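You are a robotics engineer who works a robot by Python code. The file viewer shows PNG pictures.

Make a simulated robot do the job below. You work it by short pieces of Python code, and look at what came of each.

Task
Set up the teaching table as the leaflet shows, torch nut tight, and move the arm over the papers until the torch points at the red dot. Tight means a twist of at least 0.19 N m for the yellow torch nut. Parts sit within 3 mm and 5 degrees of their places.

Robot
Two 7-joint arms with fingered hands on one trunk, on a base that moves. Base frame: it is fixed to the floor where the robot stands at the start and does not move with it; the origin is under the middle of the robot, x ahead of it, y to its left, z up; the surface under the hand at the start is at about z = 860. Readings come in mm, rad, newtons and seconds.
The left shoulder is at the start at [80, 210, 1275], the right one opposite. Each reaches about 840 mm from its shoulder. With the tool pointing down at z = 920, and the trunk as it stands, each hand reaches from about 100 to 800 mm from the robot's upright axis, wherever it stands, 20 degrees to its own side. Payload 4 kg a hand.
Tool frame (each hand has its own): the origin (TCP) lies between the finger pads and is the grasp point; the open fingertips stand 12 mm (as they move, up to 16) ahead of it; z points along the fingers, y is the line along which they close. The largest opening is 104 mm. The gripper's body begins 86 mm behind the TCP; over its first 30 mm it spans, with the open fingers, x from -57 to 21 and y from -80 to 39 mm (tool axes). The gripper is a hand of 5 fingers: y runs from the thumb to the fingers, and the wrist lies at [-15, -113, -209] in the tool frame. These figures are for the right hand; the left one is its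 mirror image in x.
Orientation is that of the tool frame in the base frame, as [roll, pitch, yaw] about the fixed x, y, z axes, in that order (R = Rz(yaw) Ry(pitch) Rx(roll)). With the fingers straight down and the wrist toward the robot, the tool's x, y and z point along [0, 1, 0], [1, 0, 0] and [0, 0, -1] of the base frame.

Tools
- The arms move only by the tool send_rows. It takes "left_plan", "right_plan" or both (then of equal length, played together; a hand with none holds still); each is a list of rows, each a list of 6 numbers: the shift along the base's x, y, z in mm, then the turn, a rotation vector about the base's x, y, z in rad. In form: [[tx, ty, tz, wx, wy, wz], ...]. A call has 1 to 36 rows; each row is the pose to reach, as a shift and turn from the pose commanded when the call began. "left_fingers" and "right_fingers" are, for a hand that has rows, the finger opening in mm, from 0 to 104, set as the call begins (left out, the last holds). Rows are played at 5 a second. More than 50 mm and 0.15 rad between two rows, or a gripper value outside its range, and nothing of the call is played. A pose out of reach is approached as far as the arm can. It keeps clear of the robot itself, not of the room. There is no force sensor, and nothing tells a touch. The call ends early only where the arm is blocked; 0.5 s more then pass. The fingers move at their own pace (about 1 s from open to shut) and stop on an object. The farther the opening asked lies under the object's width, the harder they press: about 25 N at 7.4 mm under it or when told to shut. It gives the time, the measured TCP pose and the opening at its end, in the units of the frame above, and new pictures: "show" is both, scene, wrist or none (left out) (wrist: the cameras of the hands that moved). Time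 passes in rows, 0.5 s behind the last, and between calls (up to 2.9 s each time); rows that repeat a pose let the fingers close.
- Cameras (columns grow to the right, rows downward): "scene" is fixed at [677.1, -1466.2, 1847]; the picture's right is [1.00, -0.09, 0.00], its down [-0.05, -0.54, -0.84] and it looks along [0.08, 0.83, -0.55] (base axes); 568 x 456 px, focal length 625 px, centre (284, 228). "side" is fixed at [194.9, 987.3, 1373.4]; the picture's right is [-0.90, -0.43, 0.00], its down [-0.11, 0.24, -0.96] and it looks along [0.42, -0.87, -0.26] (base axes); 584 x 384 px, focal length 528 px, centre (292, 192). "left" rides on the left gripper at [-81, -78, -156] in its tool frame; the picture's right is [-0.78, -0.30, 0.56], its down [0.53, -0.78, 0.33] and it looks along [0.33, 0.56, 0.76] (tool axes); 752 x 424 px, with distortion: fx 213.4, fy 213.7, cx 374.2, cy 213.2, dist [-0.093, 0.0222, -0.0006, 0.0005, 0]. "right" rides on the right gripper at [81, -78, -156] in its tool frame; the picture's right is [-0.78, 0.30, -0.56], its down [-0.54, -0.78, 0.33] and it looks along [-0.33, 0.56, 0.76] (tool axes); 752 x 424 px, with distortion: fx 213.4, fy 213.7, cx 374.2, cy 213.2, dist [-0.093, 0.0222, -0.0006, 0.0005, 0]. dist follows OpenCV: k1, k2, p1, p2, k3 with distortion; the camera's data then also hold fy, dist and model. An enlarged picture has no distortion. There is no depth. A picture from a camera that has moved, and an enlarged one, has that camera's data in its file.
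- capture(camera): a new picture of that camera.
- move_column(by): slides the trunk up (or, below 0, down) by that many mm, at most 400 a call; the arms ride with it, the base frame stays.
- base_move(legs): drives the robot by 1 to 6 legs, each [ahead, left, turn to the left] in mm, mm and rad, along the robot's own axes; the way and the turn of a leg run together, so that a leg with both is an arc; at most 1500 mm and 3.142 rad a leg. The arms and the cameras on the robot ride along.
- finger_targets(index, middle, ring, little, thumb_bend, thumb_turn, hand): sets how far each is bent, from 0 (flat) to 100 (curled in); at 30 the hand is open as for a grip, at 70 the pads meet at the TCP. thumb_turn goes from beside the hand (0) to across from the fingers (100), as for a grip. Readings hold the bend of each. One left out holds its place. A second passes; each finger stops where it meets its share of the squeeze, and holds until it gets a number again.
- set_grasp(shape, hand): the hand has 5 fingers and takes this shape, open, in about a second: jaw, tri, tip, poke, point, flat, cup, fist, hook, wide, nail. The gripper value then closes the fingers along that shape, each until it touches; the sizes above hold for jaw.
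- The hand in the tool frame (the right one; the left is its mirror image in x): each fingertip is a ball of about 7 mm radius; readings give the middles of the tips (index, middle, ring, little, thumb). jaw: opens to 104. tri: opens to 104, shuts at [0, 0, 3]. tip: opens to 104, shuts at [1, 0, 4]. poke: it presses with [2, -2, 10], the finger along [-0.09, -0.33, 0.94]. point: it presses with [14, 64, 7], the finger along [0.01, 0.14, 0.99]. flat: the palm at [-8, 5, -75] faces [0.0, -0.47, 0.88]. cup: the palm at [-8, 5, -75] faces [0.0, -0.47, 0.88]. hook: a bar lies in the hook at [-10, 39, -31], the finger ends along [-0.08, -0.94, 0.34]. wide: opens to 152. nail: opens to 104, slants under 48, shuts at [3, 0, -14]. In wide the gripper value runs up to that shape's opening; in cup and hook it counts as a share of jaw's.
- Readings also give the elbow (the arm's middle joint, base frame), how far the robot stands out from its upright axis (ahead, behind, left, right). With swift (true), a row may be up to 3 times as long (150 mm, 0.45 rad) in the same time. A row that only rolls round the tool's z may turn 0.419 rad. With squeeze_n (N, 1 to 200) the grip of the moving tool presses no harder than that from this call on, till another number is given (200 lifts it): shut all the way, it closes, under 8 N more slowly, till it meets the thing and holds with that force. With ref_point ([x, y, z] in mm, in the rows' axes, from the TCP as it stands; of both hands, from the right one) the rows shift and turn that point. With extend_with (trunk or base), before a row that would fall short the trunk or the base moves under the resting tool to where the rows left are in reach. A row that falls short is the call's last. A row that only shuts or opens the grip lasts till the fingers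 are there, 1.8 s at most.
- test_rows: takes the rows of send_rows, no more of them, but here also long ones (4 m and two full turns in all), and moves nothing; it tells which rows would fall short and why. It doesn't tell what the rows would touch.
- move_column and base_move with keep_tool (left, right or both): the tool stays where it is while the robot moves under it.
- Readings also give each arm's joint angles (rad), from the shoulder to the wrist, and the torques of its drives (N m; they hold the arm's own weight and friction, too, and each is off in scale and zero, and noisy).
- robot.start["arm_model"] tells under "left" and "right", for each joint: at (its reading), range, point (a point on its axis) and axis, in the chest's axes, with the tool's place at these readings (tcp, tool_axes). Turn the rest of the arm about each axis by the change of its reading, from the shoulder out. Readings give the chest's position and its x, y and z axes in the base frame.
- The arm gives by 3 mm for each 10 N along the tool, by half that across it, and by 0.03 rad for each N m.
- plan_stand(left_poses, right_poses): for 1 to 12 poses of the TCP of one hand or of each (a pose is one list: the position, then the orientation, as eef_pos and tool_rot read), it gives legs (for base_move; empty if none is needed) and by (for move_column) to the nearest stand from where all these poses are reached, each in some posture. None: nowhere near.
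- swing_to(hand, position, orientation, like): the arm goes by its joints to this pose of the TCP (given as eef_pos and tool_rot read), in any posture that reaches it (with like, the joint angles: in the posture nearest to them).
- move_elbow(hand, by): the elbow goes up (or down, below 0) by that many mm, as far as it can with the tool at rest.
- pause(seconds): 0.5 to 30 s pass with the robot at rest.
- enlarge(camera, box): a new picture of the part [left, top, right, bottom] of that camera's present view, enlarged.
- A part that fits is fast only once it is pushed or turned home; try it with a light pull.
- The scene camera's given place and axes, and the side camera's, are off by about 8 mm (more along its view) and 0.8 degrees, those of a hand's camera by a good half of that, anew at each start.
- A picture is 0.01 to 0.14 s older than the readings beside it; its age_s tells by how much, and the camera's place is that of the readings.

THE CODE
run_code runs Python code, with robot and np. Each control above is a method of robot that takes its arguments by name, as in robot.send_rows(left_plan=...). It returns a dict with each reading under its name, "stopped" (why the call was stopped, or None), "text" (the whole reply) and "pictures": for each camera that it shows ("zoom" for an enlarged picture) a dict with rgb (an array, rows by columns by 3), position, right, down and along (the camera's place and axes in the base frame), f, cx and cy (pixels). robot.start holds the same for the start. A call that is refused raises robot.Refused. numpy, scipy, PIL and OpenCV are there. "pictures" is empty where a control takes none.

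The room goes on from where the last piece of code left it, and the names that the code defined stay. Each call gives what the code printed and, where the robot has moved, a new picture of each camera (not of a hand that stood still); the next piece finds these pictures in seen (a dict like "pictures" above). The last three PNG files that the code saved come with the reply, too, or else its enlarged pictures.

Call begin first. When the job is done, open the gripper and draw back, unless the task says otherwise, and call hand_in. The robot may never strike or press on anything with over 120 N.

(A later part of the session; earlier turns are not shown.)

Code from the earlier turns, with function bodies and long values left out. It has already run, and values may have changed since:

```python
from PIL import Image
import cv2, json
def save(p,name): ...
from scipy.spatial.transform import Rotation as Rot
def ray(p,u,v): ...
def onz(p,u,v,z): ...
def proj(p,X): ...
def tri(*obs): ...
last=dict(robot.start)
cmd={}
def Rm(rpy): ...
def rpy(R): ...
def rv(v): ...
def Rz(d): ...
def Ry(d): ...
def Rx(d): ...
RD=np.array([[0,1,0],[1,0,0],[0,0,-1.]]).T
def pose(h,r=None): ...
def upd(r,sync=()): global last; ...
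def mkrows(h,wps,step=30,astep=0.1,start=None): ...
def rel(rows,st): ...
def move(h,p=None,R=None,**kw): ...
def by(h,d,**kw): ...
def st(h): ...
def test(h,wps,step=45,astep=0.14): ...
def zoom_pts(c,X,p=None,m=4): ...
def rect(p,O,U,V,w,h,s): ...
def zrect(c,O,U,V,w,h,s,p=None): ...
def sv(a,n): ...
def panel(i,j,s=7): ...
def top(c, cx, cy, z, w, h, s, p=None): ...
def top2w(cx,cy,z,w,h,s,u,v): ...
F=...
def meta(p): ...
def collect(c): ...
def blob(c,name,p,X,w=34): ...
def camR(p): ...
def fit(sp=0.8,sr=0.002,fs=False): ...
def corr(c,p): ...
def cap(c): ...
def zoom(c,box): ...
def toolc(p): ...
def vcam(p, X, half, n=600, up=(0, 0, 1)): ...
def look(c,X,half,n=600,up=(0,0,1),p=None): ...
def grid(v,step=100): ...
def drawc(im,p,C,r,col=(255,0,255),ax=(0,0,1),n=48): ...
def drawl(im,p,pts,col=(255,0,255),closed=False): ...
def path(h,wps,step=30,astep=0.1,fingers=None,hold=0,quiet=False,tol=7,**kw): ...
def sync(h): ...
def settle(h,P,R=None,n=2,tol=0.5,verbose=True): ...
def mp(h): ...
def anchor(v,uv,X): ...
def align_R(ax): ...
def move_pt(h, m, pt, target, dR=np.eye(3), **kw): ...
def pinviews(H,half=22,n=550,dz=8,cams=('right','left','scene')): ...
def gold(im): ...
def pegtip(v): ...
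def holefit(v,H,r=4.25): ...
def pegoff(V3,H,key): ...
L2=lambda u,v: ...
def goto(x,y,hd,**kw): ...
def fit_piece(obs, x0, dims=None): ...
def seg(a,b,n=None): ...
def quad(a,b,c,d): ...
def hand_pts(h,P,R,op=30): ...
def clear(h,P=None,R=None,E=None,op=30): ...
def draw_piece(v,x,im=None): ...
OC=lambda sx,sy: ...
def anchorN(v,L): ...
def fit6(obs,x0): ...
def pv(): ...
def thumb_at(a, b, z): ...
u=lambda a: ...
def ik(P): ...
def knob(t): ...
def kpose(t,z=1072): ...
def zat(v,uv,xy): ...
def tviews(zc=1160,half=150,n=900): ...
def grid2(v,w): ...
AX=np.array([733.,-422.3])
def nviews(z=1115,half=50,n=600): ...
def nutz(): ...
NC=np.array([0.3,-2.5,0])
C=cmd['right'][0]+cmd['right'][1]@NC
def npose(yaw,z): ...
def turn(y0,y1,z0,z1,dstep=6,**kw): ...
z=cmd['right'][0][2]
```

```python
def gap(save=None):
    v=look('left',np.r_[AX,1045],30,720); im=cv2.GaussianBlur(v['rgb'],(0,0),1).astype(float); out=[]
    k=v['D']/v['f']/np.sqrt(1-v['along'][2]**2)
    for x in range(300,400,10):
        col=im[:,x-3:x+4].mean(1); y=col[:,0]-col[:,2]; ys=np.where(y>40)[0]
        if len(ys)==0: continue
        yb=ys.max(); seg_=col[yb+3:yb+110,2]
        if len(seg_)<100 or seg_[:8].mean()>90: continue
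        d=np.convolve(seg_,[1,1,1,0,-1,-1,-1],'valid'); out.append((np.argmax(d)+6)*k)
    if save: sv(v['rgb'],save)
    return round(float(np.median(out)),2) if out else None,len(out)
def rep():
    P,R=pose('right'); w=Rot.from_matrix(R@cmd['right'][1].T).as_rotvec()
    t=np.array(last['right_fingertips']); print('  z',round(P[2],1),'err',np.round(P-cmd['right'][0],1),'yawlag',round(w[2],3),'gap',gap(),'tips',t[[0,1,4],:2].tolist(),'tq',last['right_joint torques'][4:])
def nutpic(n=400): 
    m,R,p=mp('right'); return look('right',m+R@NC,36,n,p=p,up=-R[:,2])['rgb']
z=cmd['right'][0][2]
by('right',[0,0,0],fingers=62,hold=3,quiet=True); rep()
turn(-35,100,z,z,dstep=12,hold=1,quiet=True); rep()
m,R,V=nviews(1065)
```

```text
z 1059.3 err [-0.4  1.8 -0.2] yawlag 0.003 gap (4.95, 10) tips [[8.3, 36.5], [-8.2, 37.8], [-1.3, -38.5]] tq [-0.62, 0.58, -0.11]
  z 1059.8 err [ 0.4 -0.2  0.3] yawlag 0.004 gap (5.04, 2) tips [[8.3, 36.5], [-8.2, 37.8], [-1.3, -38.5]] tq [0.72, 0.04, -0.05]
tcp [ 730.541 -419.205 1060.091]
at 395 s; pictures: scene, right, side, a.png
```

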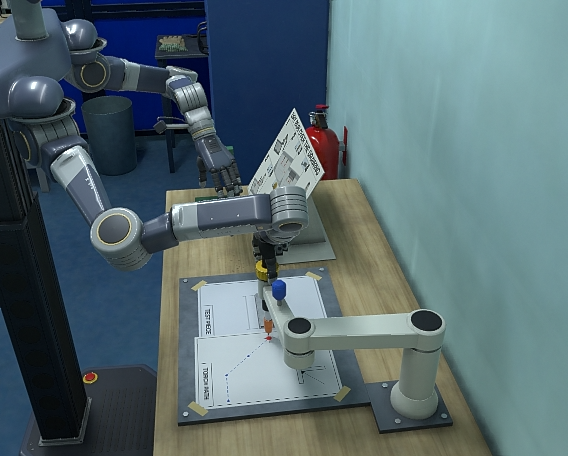

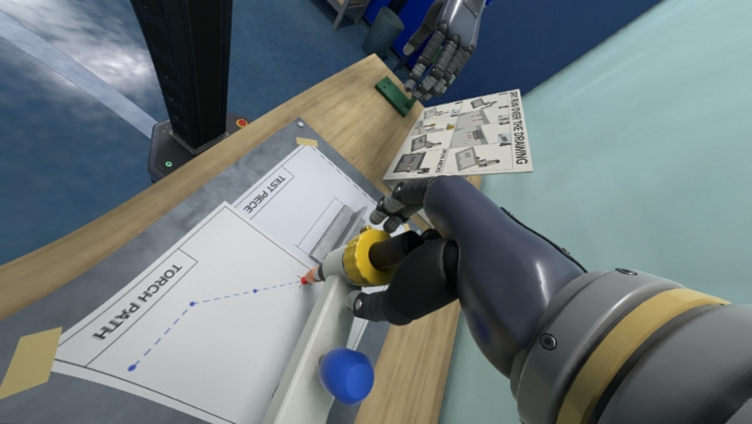

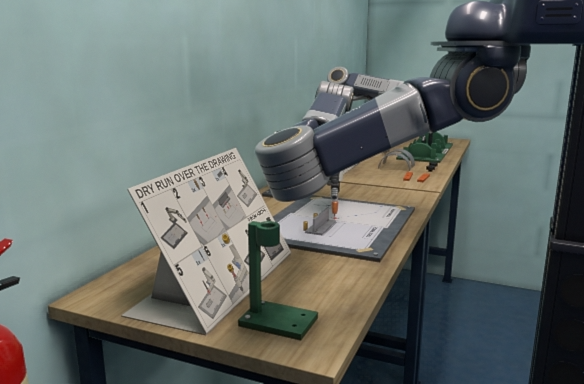

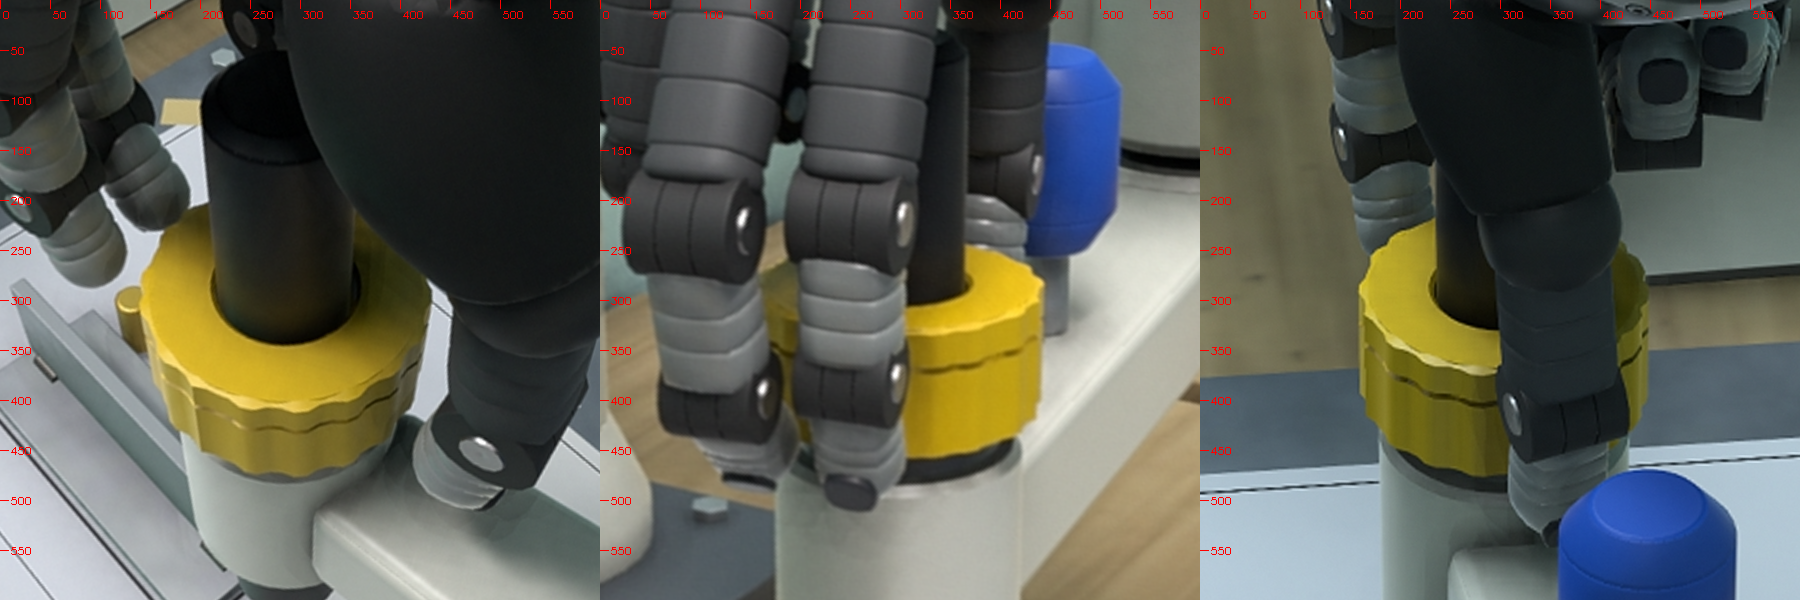

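```python
C[:2]=[732.4,-421.2]
def stroke(zg,press=1.5,sink=1.2,sq=15,ys=(100,55,10,-35),back=True):
    pics=[]
    if abs(np.degrees(rpy(cmd['right'][1])[2])-90-ys[0])%360>1 and abs(np.degrees(rpy(cmd['right'][1])[2])-90-ys[0])%360<359:
        y=(np.degrees(rpy(cmd['right'][1])[2])-90+180)%360-180
        turn(y,ys[0],cmd['right'][0][2],zg,dstep=12,hold=1,quiet=True)
    else: move('right',*npose(ys[0],zg),quiet=True)
    by('right',[0,0,0],fingers=0,hold=4,squeeze_n=sq,quiet=True)
    by('right',[0,0,-press],quiet=True); rep(); pics.append(nutpic()); z=zg-press
    for a,b in zip(ys,ys[1:]):
        z1=z-sink*(a-b)/135; r=turn(a,b,z,z1,hold=1,quiet=True); z=z1; rep(); pics.append(nutpic())
        if r['bad']: break
    if back: by('right',[0,0,0],fingers=62,hold=3,quiet=True); rep()
    return pics
sv(np.hstack(stroke(1061.5)),'a.png'); gap('b.png')
```

```text
z 1059.8 err [-1.5  1.1 -0.2] yawlag 0.001 gap (None, 0) tips [[9.3, 23.8], [-8.9, 24.6], [0.6, -31.7]] tq [0.63, -0.11, -0.02]
  z 1061.0 err [-0.1  0.3  1.4] yawlag 0.003 gap (4.68, 10) tips [[9.3, 23.8], [-8.9, 24.6], [0.6, -31.7]] tq [0.1, 0.5, -0.12]
  z 1059.0 err [-0.9 -0.4 -0.2] yawlag 0.002 gap (4.5, 10) tips [[9.3, 23.8], [-8.9, 24.6], [0.6, -31.7]] tq [-0.33, 0.72, -0.11]
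  z 1061.0 err [0.1 0.7 2.2] yawlag -0.005 gap (4.28, 10) tips [[9.3, 23.4], [-8.9, 24.6], [-0.9, -31.8]] tq [-0.41, 0.52, -0.05]
  z 1058.1 err [-0.3 -0.1 -0.7] yawlag 0.0 gap (4.32, 10) tips [[8.4, 37.3], [-9.1, 37.9], [-0.2, -39.3]] tq [-0.61, 0.59, -0.09]
at 406 s; pictures: scene, right, side, a.png, b.png
```

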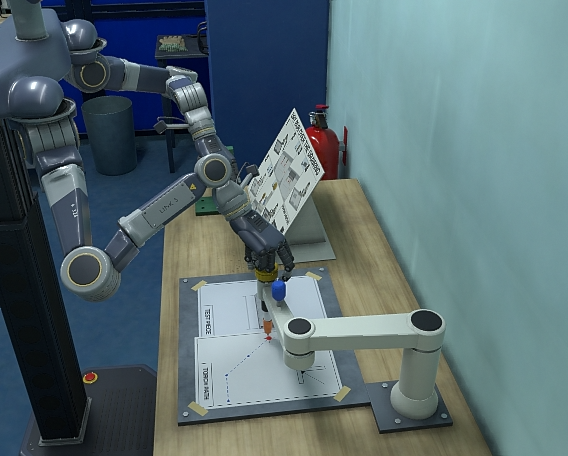

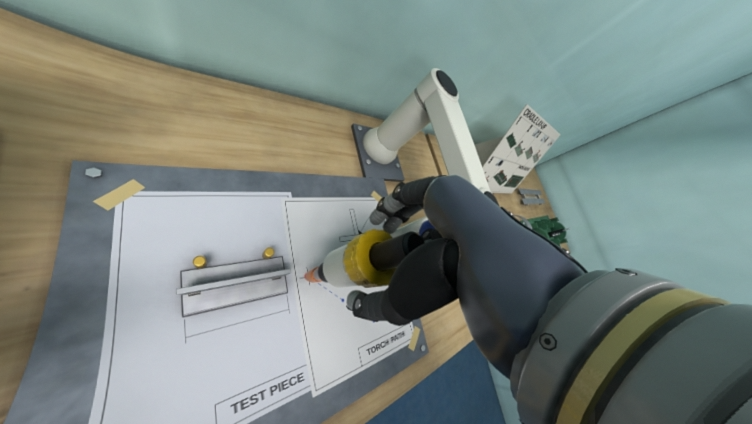

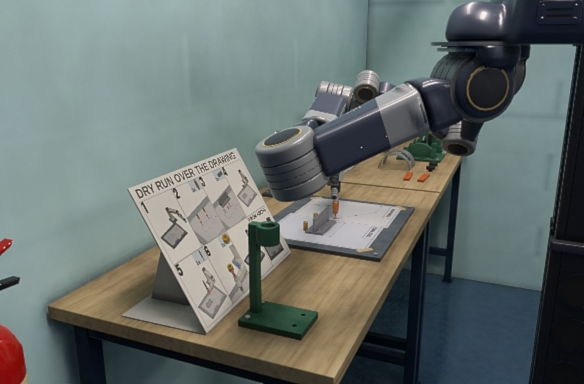

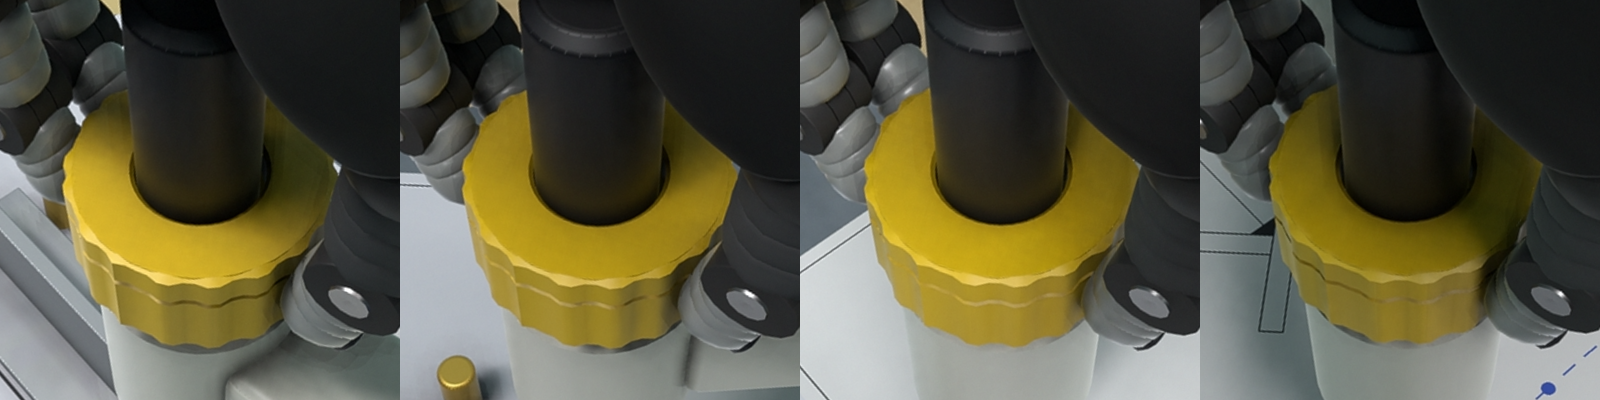

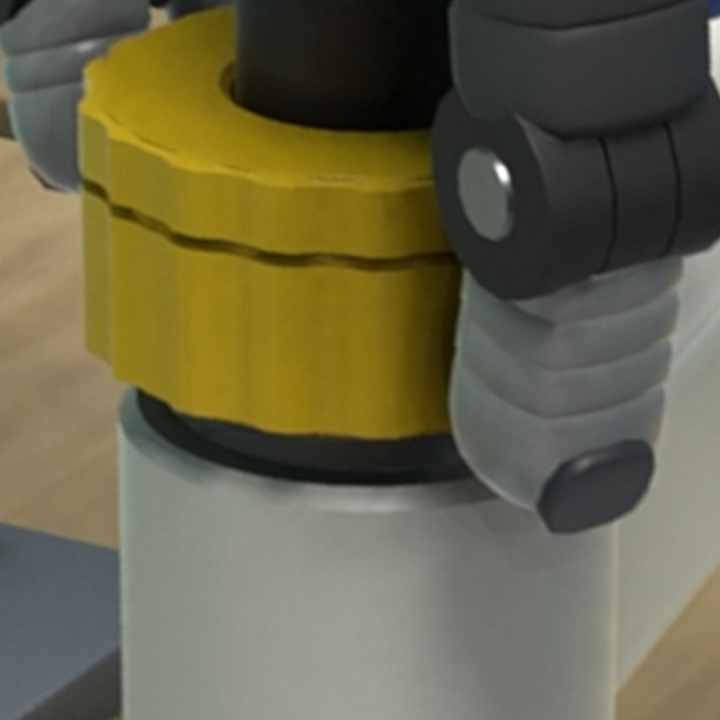

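```python
sv(np.hstack(stroke(1060.8,press=1.0,sink=0.7)),'a.png')
```

```text
z 1058.4 err [-0.3  0.8 -1.4] yawlag 0.002 gap (None, 0) tips [[8.8, 23.1], [-8.3, 21.3], [-0.1, -32.6]] tq [0.62, -0.25, -0.06]
  z 1059.4 err [-0.5  0.  -0.2] yawlag -0.001 gap (4.01, 10) tips [[8.8, 23.1], [-8.3, 21.3], [-1.7, -32.3]] tq [1.15, 0.34, 0.07]
  z 1059.1 err [ 0.4 -0.9 -0.2] yawlag -0.002 gap (3.78, 10) tips [[7.7, 23.6], [-8.9, 22.2], [-0.9, -31.9]] tq [0.74, 0.29, 0.07]
  z 1058.5 err [-0.6  1.5 -0.6] yawlag 0.006 gap (3.55, 10) tips [[9.1, 24.1], [-8.9, 22.2], [-0.5, -31.7]] tq [-0.42, 0.65, -0.1]
  z 1058.7 err [-0.6  1.7 -0.4] yawlag 0.006 gap (3.6, 10) tips [[8.4, 38.0], [-9.0, 37.9], [-1.0, -40.4]] tq [-0.64, 0.52, -0.1]
at 420 s; pictures: scene, side, a.png
```

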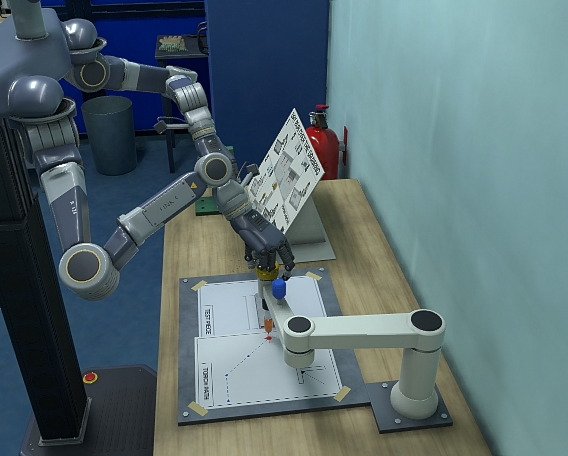

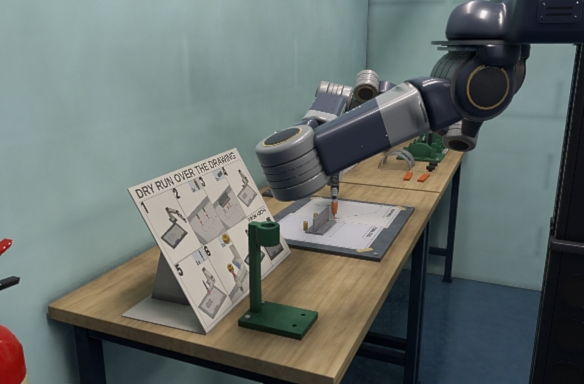

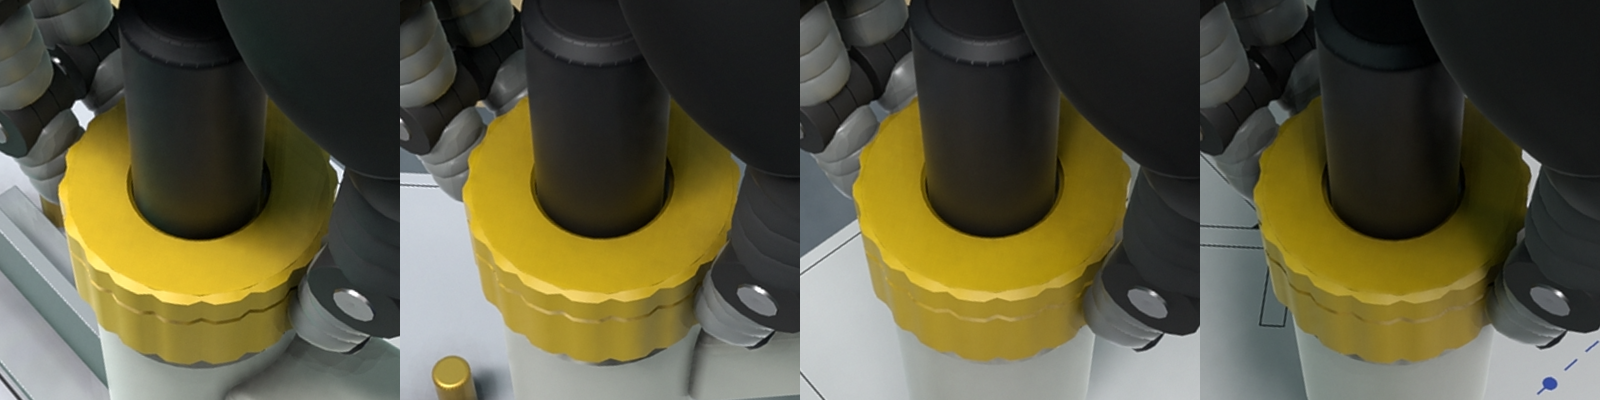

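```python
def stroke(zg,press=1.0,sink=0.75,sq=15,ys=(100,55,10,-35),back=True):
    global NC
    pics=[]; NC=np.array([0.,-2.,0])
    y=(np.degrees(rpy(cmd['right'][1])[2])-90+180)%360-180
    if abs(y-ys[0])>1: turn(y,ys[0],cmd['right'][0][2],zg,dstep=12,hold=1,quiet=True)
    else: move('right',*npose(ys[0],zg),quiet=True)
    by('right',[0,0,0],fingers=0,hold=4,squeeze_n=sq,quiet=True)
    by('right',[0,0,-press],quiet=True); rep()
    t=np.array(last['right_fingertips']); NC=np.array([0,(t[:2,1].mean()+t[4,1])/2+0.6,0]); C[:2]=(cmd['right'][0]+cmd['right'][1]@NC)[:2]; print('NC',NC,'C',C)
    pics.append(nutpic()); z=zg-press; g0=None
    for a,b in zip(ys,ys[1:]):
        z1=z-sink*(a-b)/135; r=turn(a,b,z,z1,hold=1,quiet=True); z=z1; rep(); pics.append(nutpic())
        g=gap()[0]
        if r['bad'] or (g0 is not None and g is not None and g0-g<0.1): print('stall?'); return pics,True
        g0=g
    if back: by('right',[0,0,0],fingers=62,hold=3,quiet=True); rep()
    return pics,False
p1,s=stroke(1060.0); sv(np.hstack(p1),'a.png')
if not s:
    p2,s=stroke(1059.3); sv(np.hstack(p2),'b.png')
```

```text
z 1059.7 err [-0.7  0.2  0.7] yawlag 0.002 gap (None, 0) tips [[9.9, 26.5], [-9.1, 27.3], [1.0, -28.4]] tq [0.27, 0.19, -0.23]
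NC [ 0.   -0.15  0.  ] C [ 732.079 -419.378 1061.   ]
  z 1059.8 err [-0.2  1.4  1. ] yawlag -0.003 gap (3.42, 10) tips [[10.0, 26.4], [-8.0, 25.9], [1.0, -28.4]] tq [-0.03, 0.74, -0.14]
  z 1059.4 err [0.2 1.3 0.9] yawlag 0.002 gap (3.24, 10) tips [[10.0, 26.4], [-8.0, 25.9], [1.0, -28.4]] tq [-0.52, 0.5, -0.13]
stall?
at 430 s; pictures: scene, right, side, a.png
```

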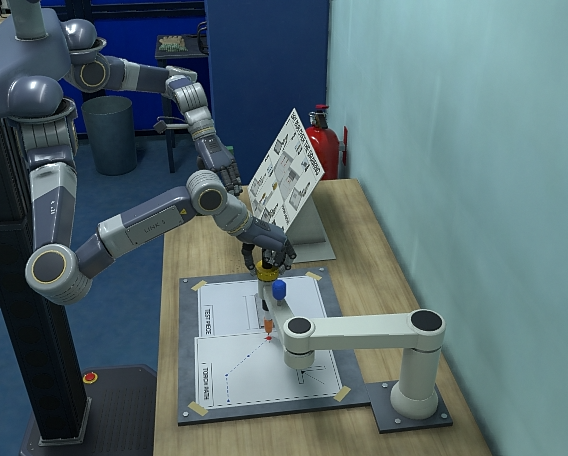

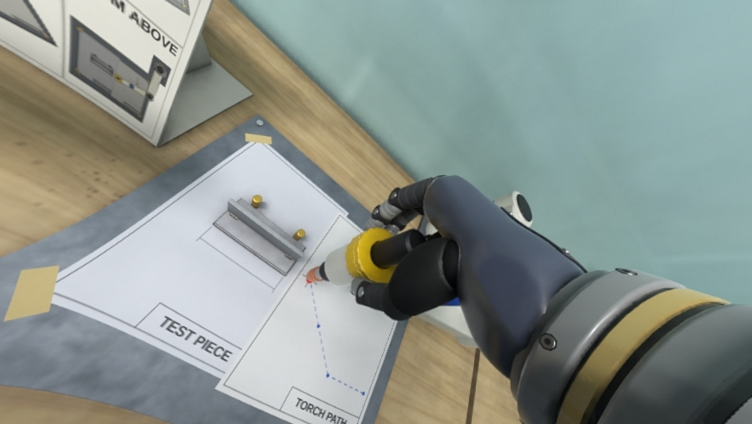

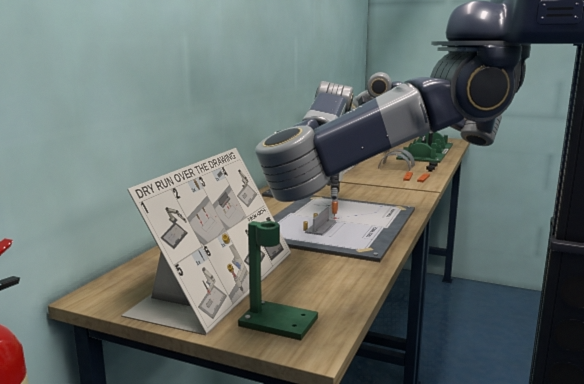

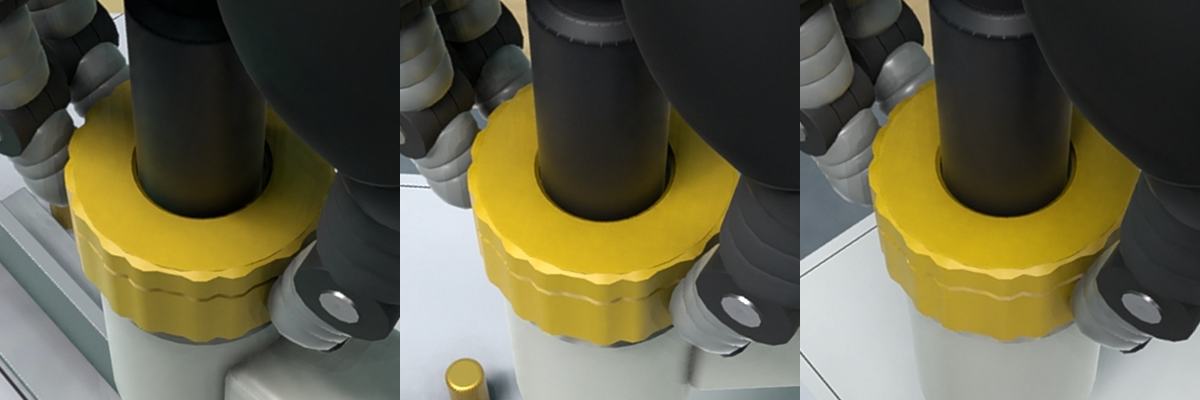

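```python
z=cmd['right'][0][2]; turn(10,-35,z,z-0.25,hold=1,quiet=True); rep(); pp=[nutpic()]
by('right',[0,0,0],fingers=62,hold=3,quiet=True); rep()
def stroke(zg,press=1.0,sink=0.75,sq=15,ys=(100,55,10,-35),back=True):
    global NC
    pics=[]; NC=np.array([0.,-2.,0])
    y=(np.degrees(rpy(cmd['right'][1])[2])-90+180)%360-180
    if abs(y-ys[0])>1: turn(y,ys[0],cmd['right'][0][2],zg,dstep=12,hold=1,quiet=True)
    else: move('right',*npose(ys[0],zg),quiet=True)
    by('right',[0,0,0],fingers=0,hold=4,squeeze_n=sq,quiet=True)
    by('right',[0,0,-press],quiet=True); rep()
    t0=np.array(last['right_fingertips']); NC=np.array([0,(t0[:2,1].mean()+t0[4,1])/2+0.6,0]); C[:2]=(cmd['right'][0]+cmd['right'][1]@NC)[:2]; print('NC',NC,'C',C)
    pics.append(nutpic()); z=zg-press
    for a,b in zip(ys,ys[1:]):
        z1=z-sink*(a-b)/135; r=turn(a,b,z,z1,hold=1,quiet=True); z=z1; rep(); pics.append(nutpic())
        t=np.array(last['right_fingertips']); tw=(t[:2,0].mean()-t0[:2,0].mean())-(t[4,0]-t0[4,0])
        if r['bad'] or abs(tw)>3.5: print('stall?',tw); return pics,True
    if back: by('right',[0,0,0],fingers=62,hold=3,quiet=True); rep()
    return pics,False
C[:2]=[732.3,-420.3]
p1,s=stroke(1059.3); sv(np.hstack(pp+p1),'a.png')
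```

```text
z 1058.3 err [0.9 0.2 0. ] yawlag -0.001 gap (3.11, 10) tips [[9.3, 25.5], [-8.9, 26.9], [-0.2, -28.0]] tq [-0.1, 0.2, -0.09]
  z 1056.4 err [ 0.1  0.5 -1.8] yawlag 0.004 gap (3.11, 10) tips [[7.9, 38.0], [-8.7, 38.2], [-0.1, -38.4]] tq [-0.68, 0.55, -0.08]
Traceback (most recent call last):
  File "code100", line 21, in <module>
    p1,s=stroke(1059.3); sv(np.hstack(pp+p1),'a.png')
         ~~~~~~^^^^^^^^
  File "code100", line 8, in stroke
    if abs(y-ys[0])>1: turn(y,ys[0],cmd['right'][0][2],zg,dstep=12,hold=1,quiet=True)
                       ~~~~^^^^^^^^^^^^^^^^^^^^^^^^^^^^^^^^^^^^^^^^^^^^^^^^^^^^^^^^^^
  File "code95", line 7, in turn
    n=int(np.ceil(abs(y1-y0)/dstep)); return path('right',[npose(y0+(y1-y0)*i/n,z0+(z1-z0)*i/n) for i in range(1,n+1)],astep=0.4,**kw)
                                             ~~~~^^^^^^^^^^^^^^^^^^^^^^^^^^^^^^^^^^^^^^^^^^^^^^^^^^^^^^^^^^^^^^^^^^^^^^^^^^^^^^^^^^^^^
  File "code16", line 8, in path
    r=robot.send_rows(**a,**kw); upd(r)
Refused: row 1 steps farther than a row can; nothing moved
at 434 s; pictures: scene, right, side, 950_zoom.png, 952_zoom.png, 955_zoom.png
```

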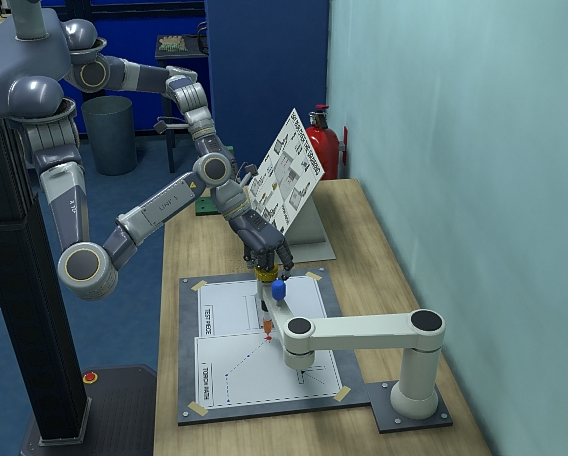

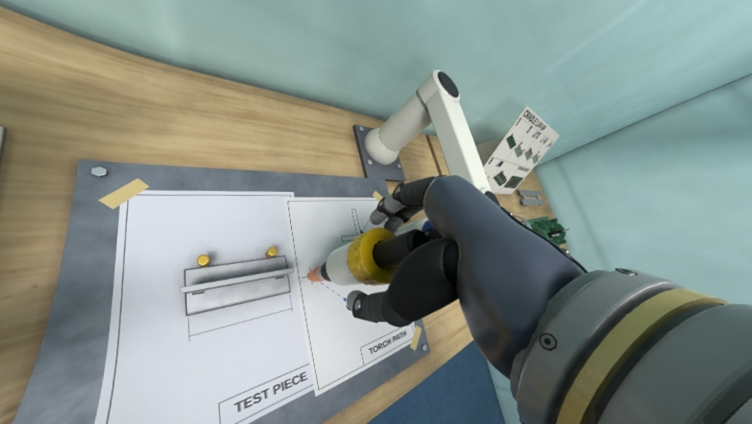

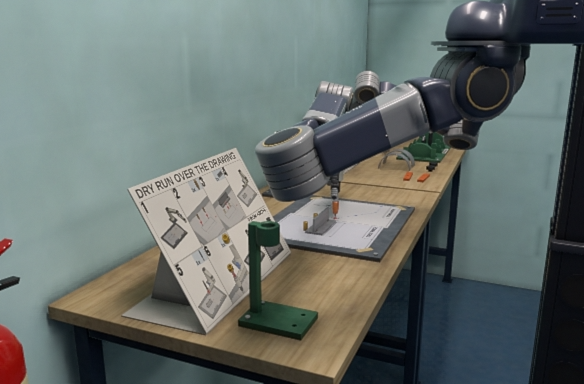

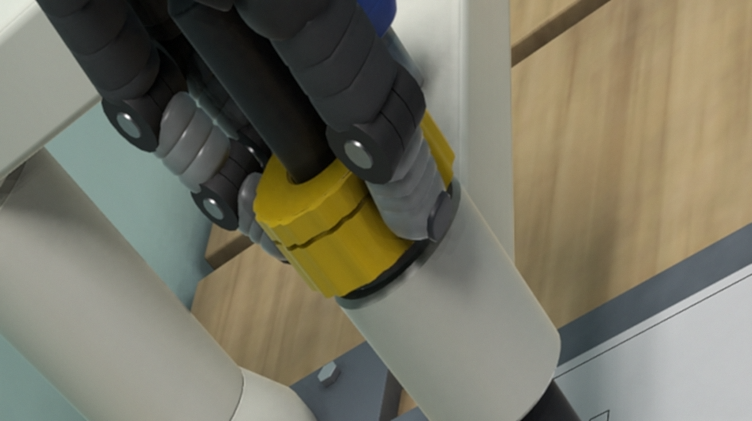

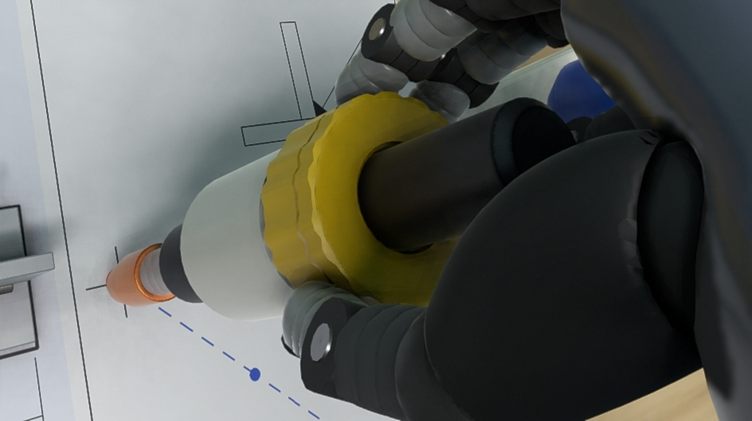

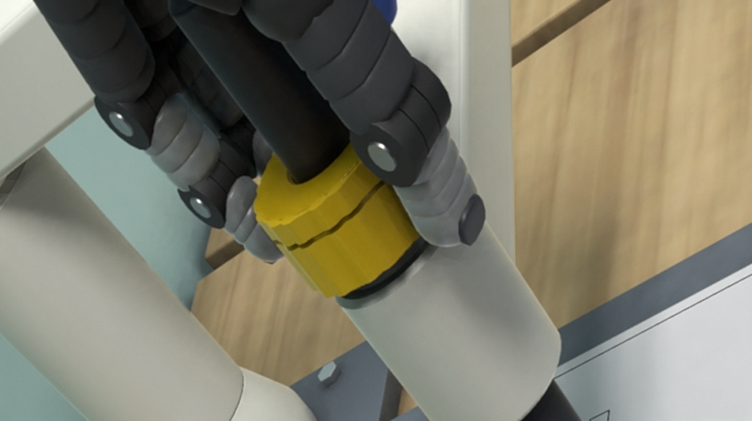

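```python
def turn(y0,y1,z0,z1,dstep=6,**kw):
    dstep=min(dstep,8)
    n=int(np.ceil(abs(y1-y0)/dstep)); return path('right',[npose(y0+(y1-y0)*i/n,z0+(z1-z0)*i/n) for i in range(1,n+1)],astep=0.145,**kw)
p1,s=stroke(1059.3); sv(np.hstack(pp+p1),'a.png')
```

```text
z 1058.5 err [-0.5  2.7  0.2] yawlag -0.001 gap (None, 0) tips [[9.2, 22.4], [-9.3, 21.1], [0.6, -33.0]] tq [0.36, -0.23, -0.15]
NC [ 0.    -5.025  0.   ] C [ 732.825 -423.279 1061.   ]
  z 1057.9 err [-0.4  0.6 -0.1] yawlag 0.0 gap (2.97, 10) tips [[7.9, 22.0], [-9.3, 21.1], [0.6, -33.0]] tq [0.5, 0.45, -0.05]
  z 1058.4 err [ 1.  -0.6  0.6] yawlag -0.002 gap (2.79, 10) tips [[7.9, 22.0], [-9.3, 21.1], [0.6, -33.0]] tq [-0.21, 0.59, -0.08]
  z 1057.5 err [-0.8  0.9 -0. ] yawlag 0.001 gap (2.61, 10) tips [[7.9, 22.0], [-9.3, 21.1], [1.7, -32.6]] tq [-0.34, 0.17, -0.1]
  z 1057.8 err [-0.6  0.8  0.2] yawlag 0.001 gap (2.75, 10) tips [[8.7, 37.7], [-7.5, 38.0], [-0.1, -39.6]] tq [-0.65, 0.52, -0.11]
at 449 s; pictures: scene, right, side, a.png
```

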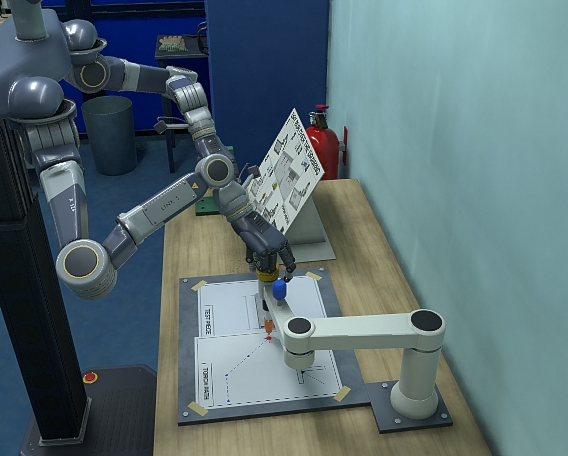

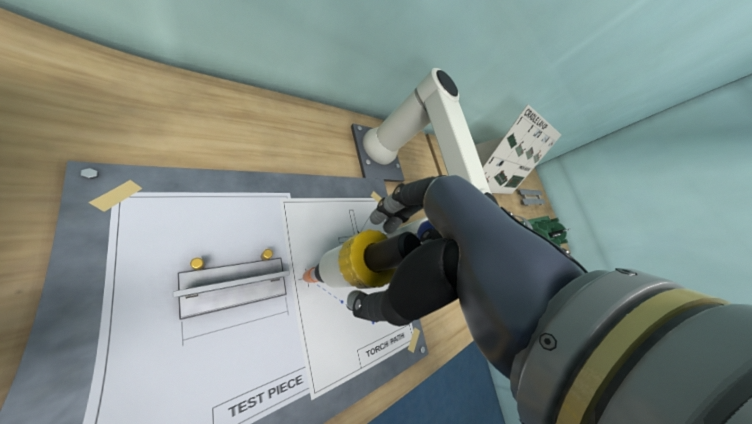

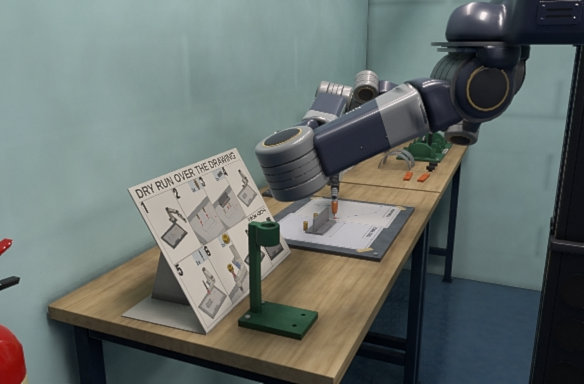

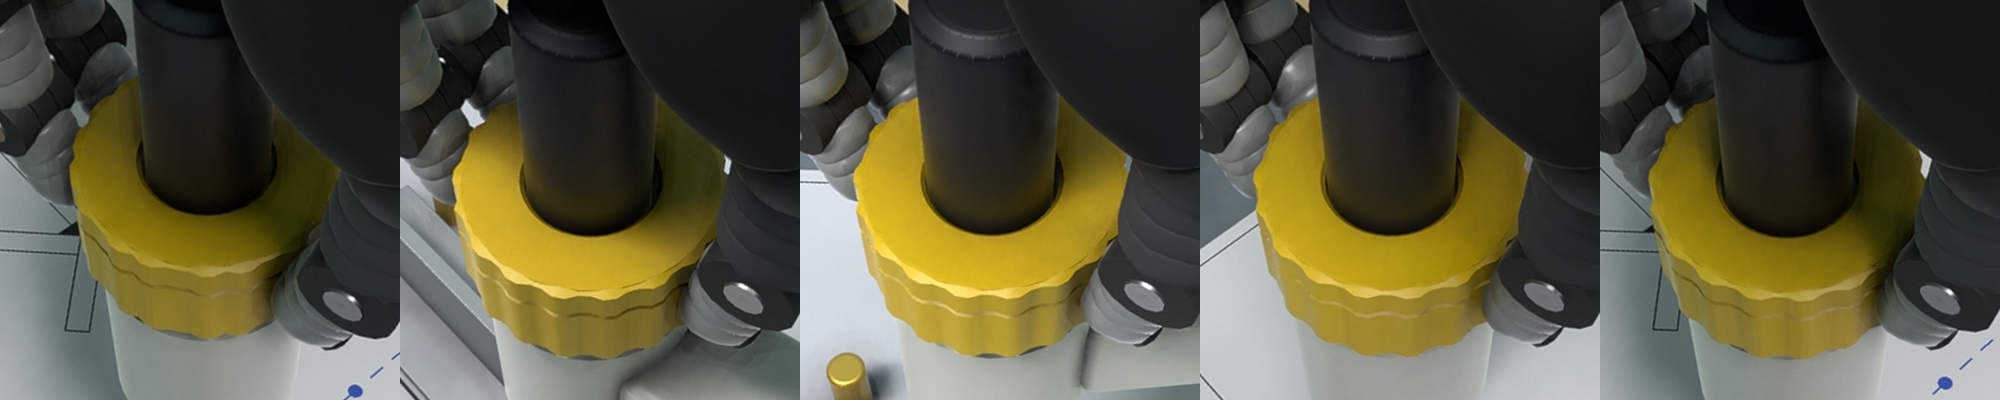

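```python
print(C, NC, AX)
print(F)
st('right')
```

```text
[ 732.825 -423.279 1061.   ] [ 0.    -5.025  0.   ] [ 733.  -422.3]
{'h1': array([ 767.527, -287.122,  871.625]), 'h2': array([ 771.476, -366.769,  871.625]), 'red': array([ 732.628, -424.655,  871.625]), 'b1': array([ 685.235, -476.967,  871.625]), 'b2': array([ 637.954, -529.213,  871.625]), 'b3': array([ 641.463, -598.968,  871.625])}
right t 449.0 pos [ 736.3 -425.4 1057.8] err [-0.6  0.8  0.2] rerr [0.    0.004 0.001] grip 63.5 q [ 1.13  1.04 -1.31  1.8   0.51 -1.6   1.03] elb [400.5, -528.0, 1159.3]
at 449 s; pictures: none, as the robot has not moved
```

```python
C[:2]=[732.4,-421.5]
p1,s=stroke(1058.8); sv(np.hstack(p1),'a.png'); print(s)
```

```text
z 1057.9 err [-1.2  1.   0.1] yawlag 0.001 gap (None, 0) tips [[9.5, 24.0], [-8.6, 24.4], [0.0, -30.8]] tq [0.38, 0.17, -0.2]
NC [ 0.  -2.7  0. ] C [ 732.522 -422.189 1061.   ]
  z 1057.6 err [-0.7  1.3  0. ] yawlag 0.002 gap (4.01, 10) tips [[9.6, 22.6], [-7.8, 24.4], [0.0, -30.8]] tq [0.16, 0.42, -0.13]
  z 1057.9 err [0.8 1.3 0.6] yawlag -0.0 gap (3.42, 10) tips [[9.6, 22.6], [-7.8, 24.4], [1.5, -30.8]] tq [-0.24, 0.42, -0.1]
  z 1058.0 err [-0.4  0.   1. ] yawlag 0.005 gap (3.65, 10) tips [[8.6, 24.0], [-8.1, 24.9], [-0.1, -30.7]] tq [-0.25, 0.37, -0.15]
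  z 1057.7 err [-0.7  0.9  0.7] yawlag 0.006 gap (3.24, 10) tips [[8.8, 37.2], [-8.2, 37.5], [-0.6, -40.2]] tq [-0.69, 0.52, -0.14]
False
at 464 s; pictures: scene, side, a.png
```

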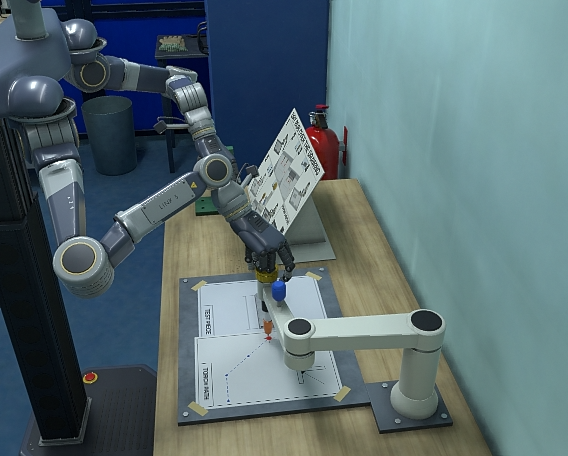

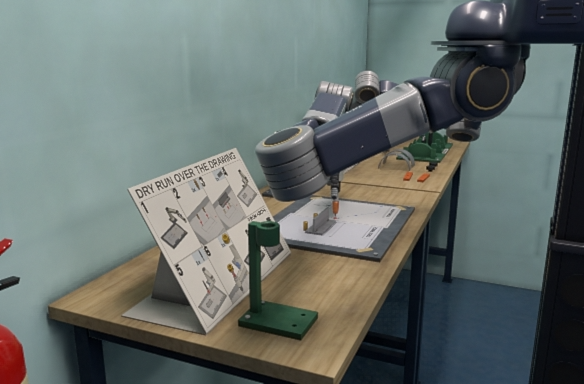

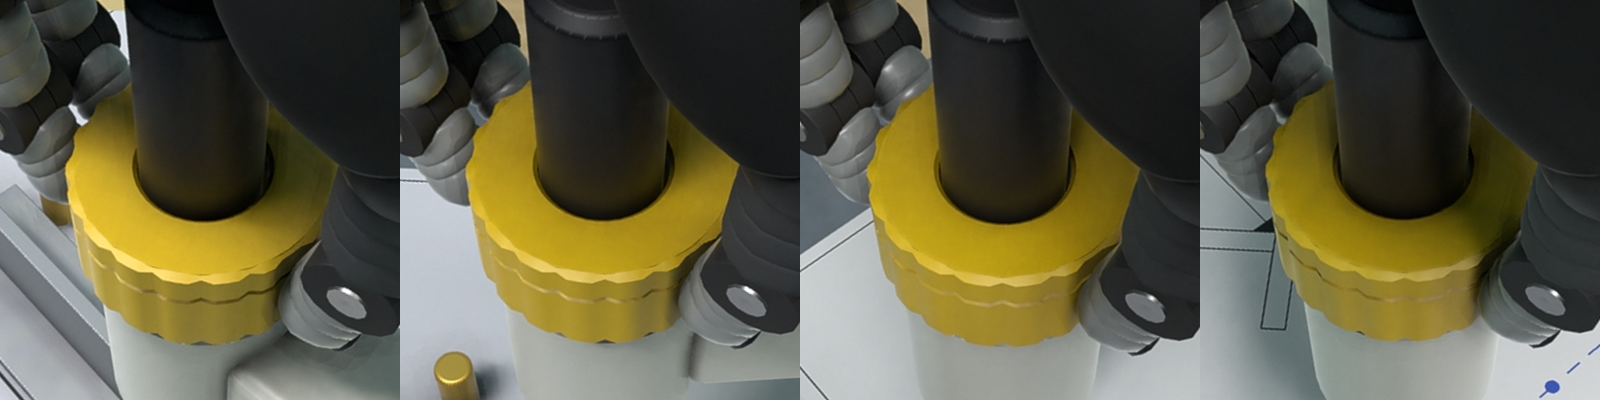

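```python
print(gap('b.png')); m,R,V=nviews(1055,40)
```

```text
(3.24, 10)
tcp [ 734.565 -423.441 1057.261]
at 464 s; pictures: b.png, a.png
```

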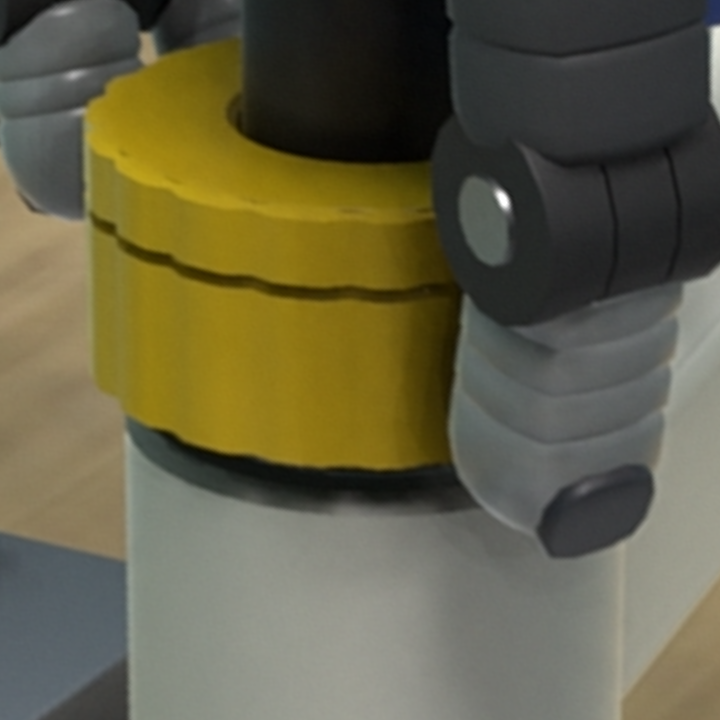

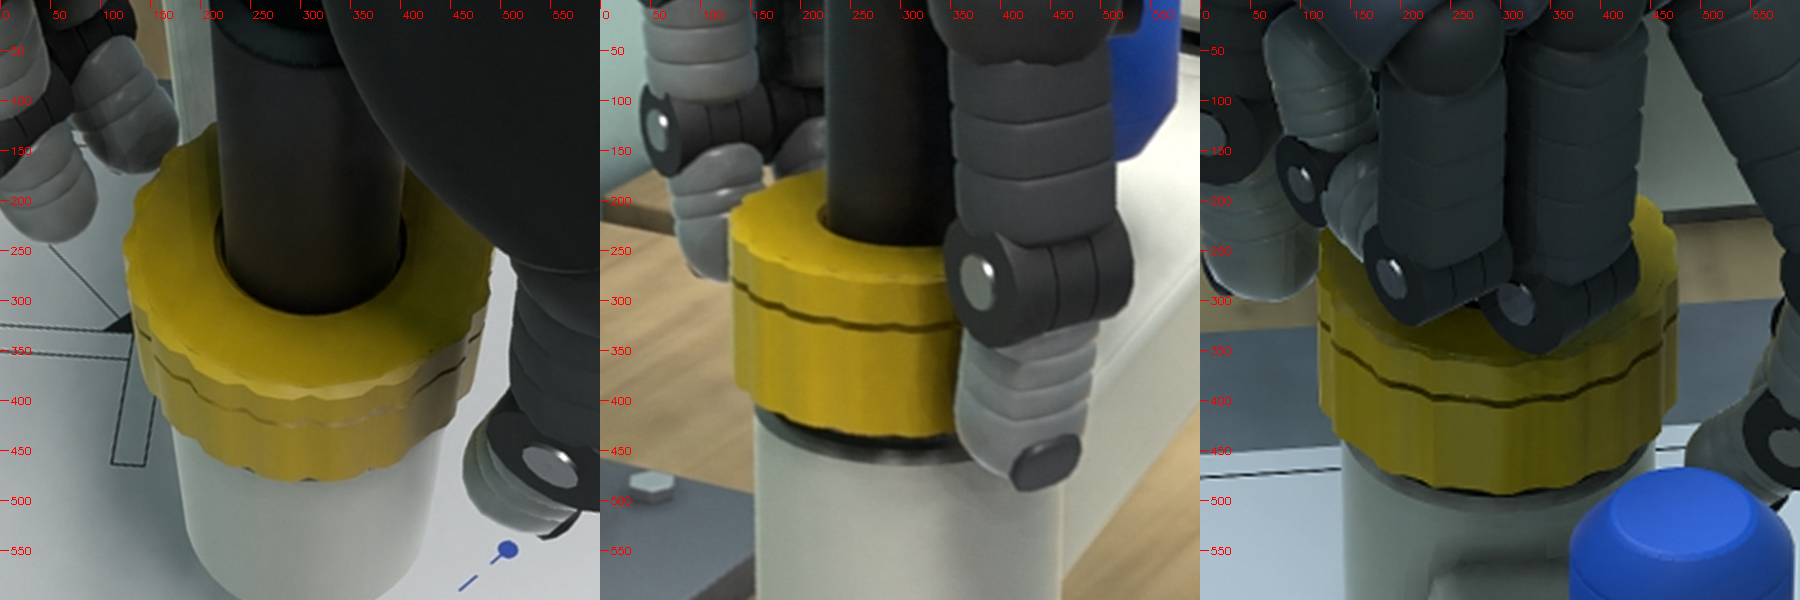

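```python
C[:2]=[732.4,-421.8]
p1,s=stroke(1058.2); sv(np.hstack(p1),'a.png'); print(s); print(gap('b.png'))
```

```text
z 1058.3 err [0.1 1.5 1.1] yawlag 0.001 gap (None, 0) tips [[8.6, 21.1], [-8.0, 21.0], [-1.1, -32.9]] tq [0.26, 0.12, -0.21]
NC [ 0.    -5.325  0.   ] C [ 732.977 -425.074 1061.   ]
  z 1057.3 err [-0.9  1.6  0.3] yawlag 0.002 gap (3.78, 10) tips [[8.6, 21.1], [-8.0, 21.0], [-1.1, -32.9]] tq [0.22, 0.48, -0.21]
  z 1057.3 err [-0.8  0.3  0.6] yawlag 0.001 gap (3.6, 10) tips [[8.6, 21.1], [-8.0, 21.0], [0.6, -33.4]] tq [-0.17, 0.45, -0.08]
  z 1057.3 err [-0.5  0.2  0.8] yawlag 0.003 gap (2.93, 10) tips [[8.9, 21.1], [-8.1, 21.1], [-0.9, -33.1]] tq [-0.75, 0.42, -0.01]
  z 1056.0 err [-1.1  0.  -0.5] yawlag 0.004 gap (2.97, 10) tips [[8.5, 38.5], [-9.5, 38.2], [-0.5, -40.6]] tq [-0.7, 0.53, -0.14]
False
(2.93, 10)
at 479 s; pictures: scene, right, side, a.png, b.png
```

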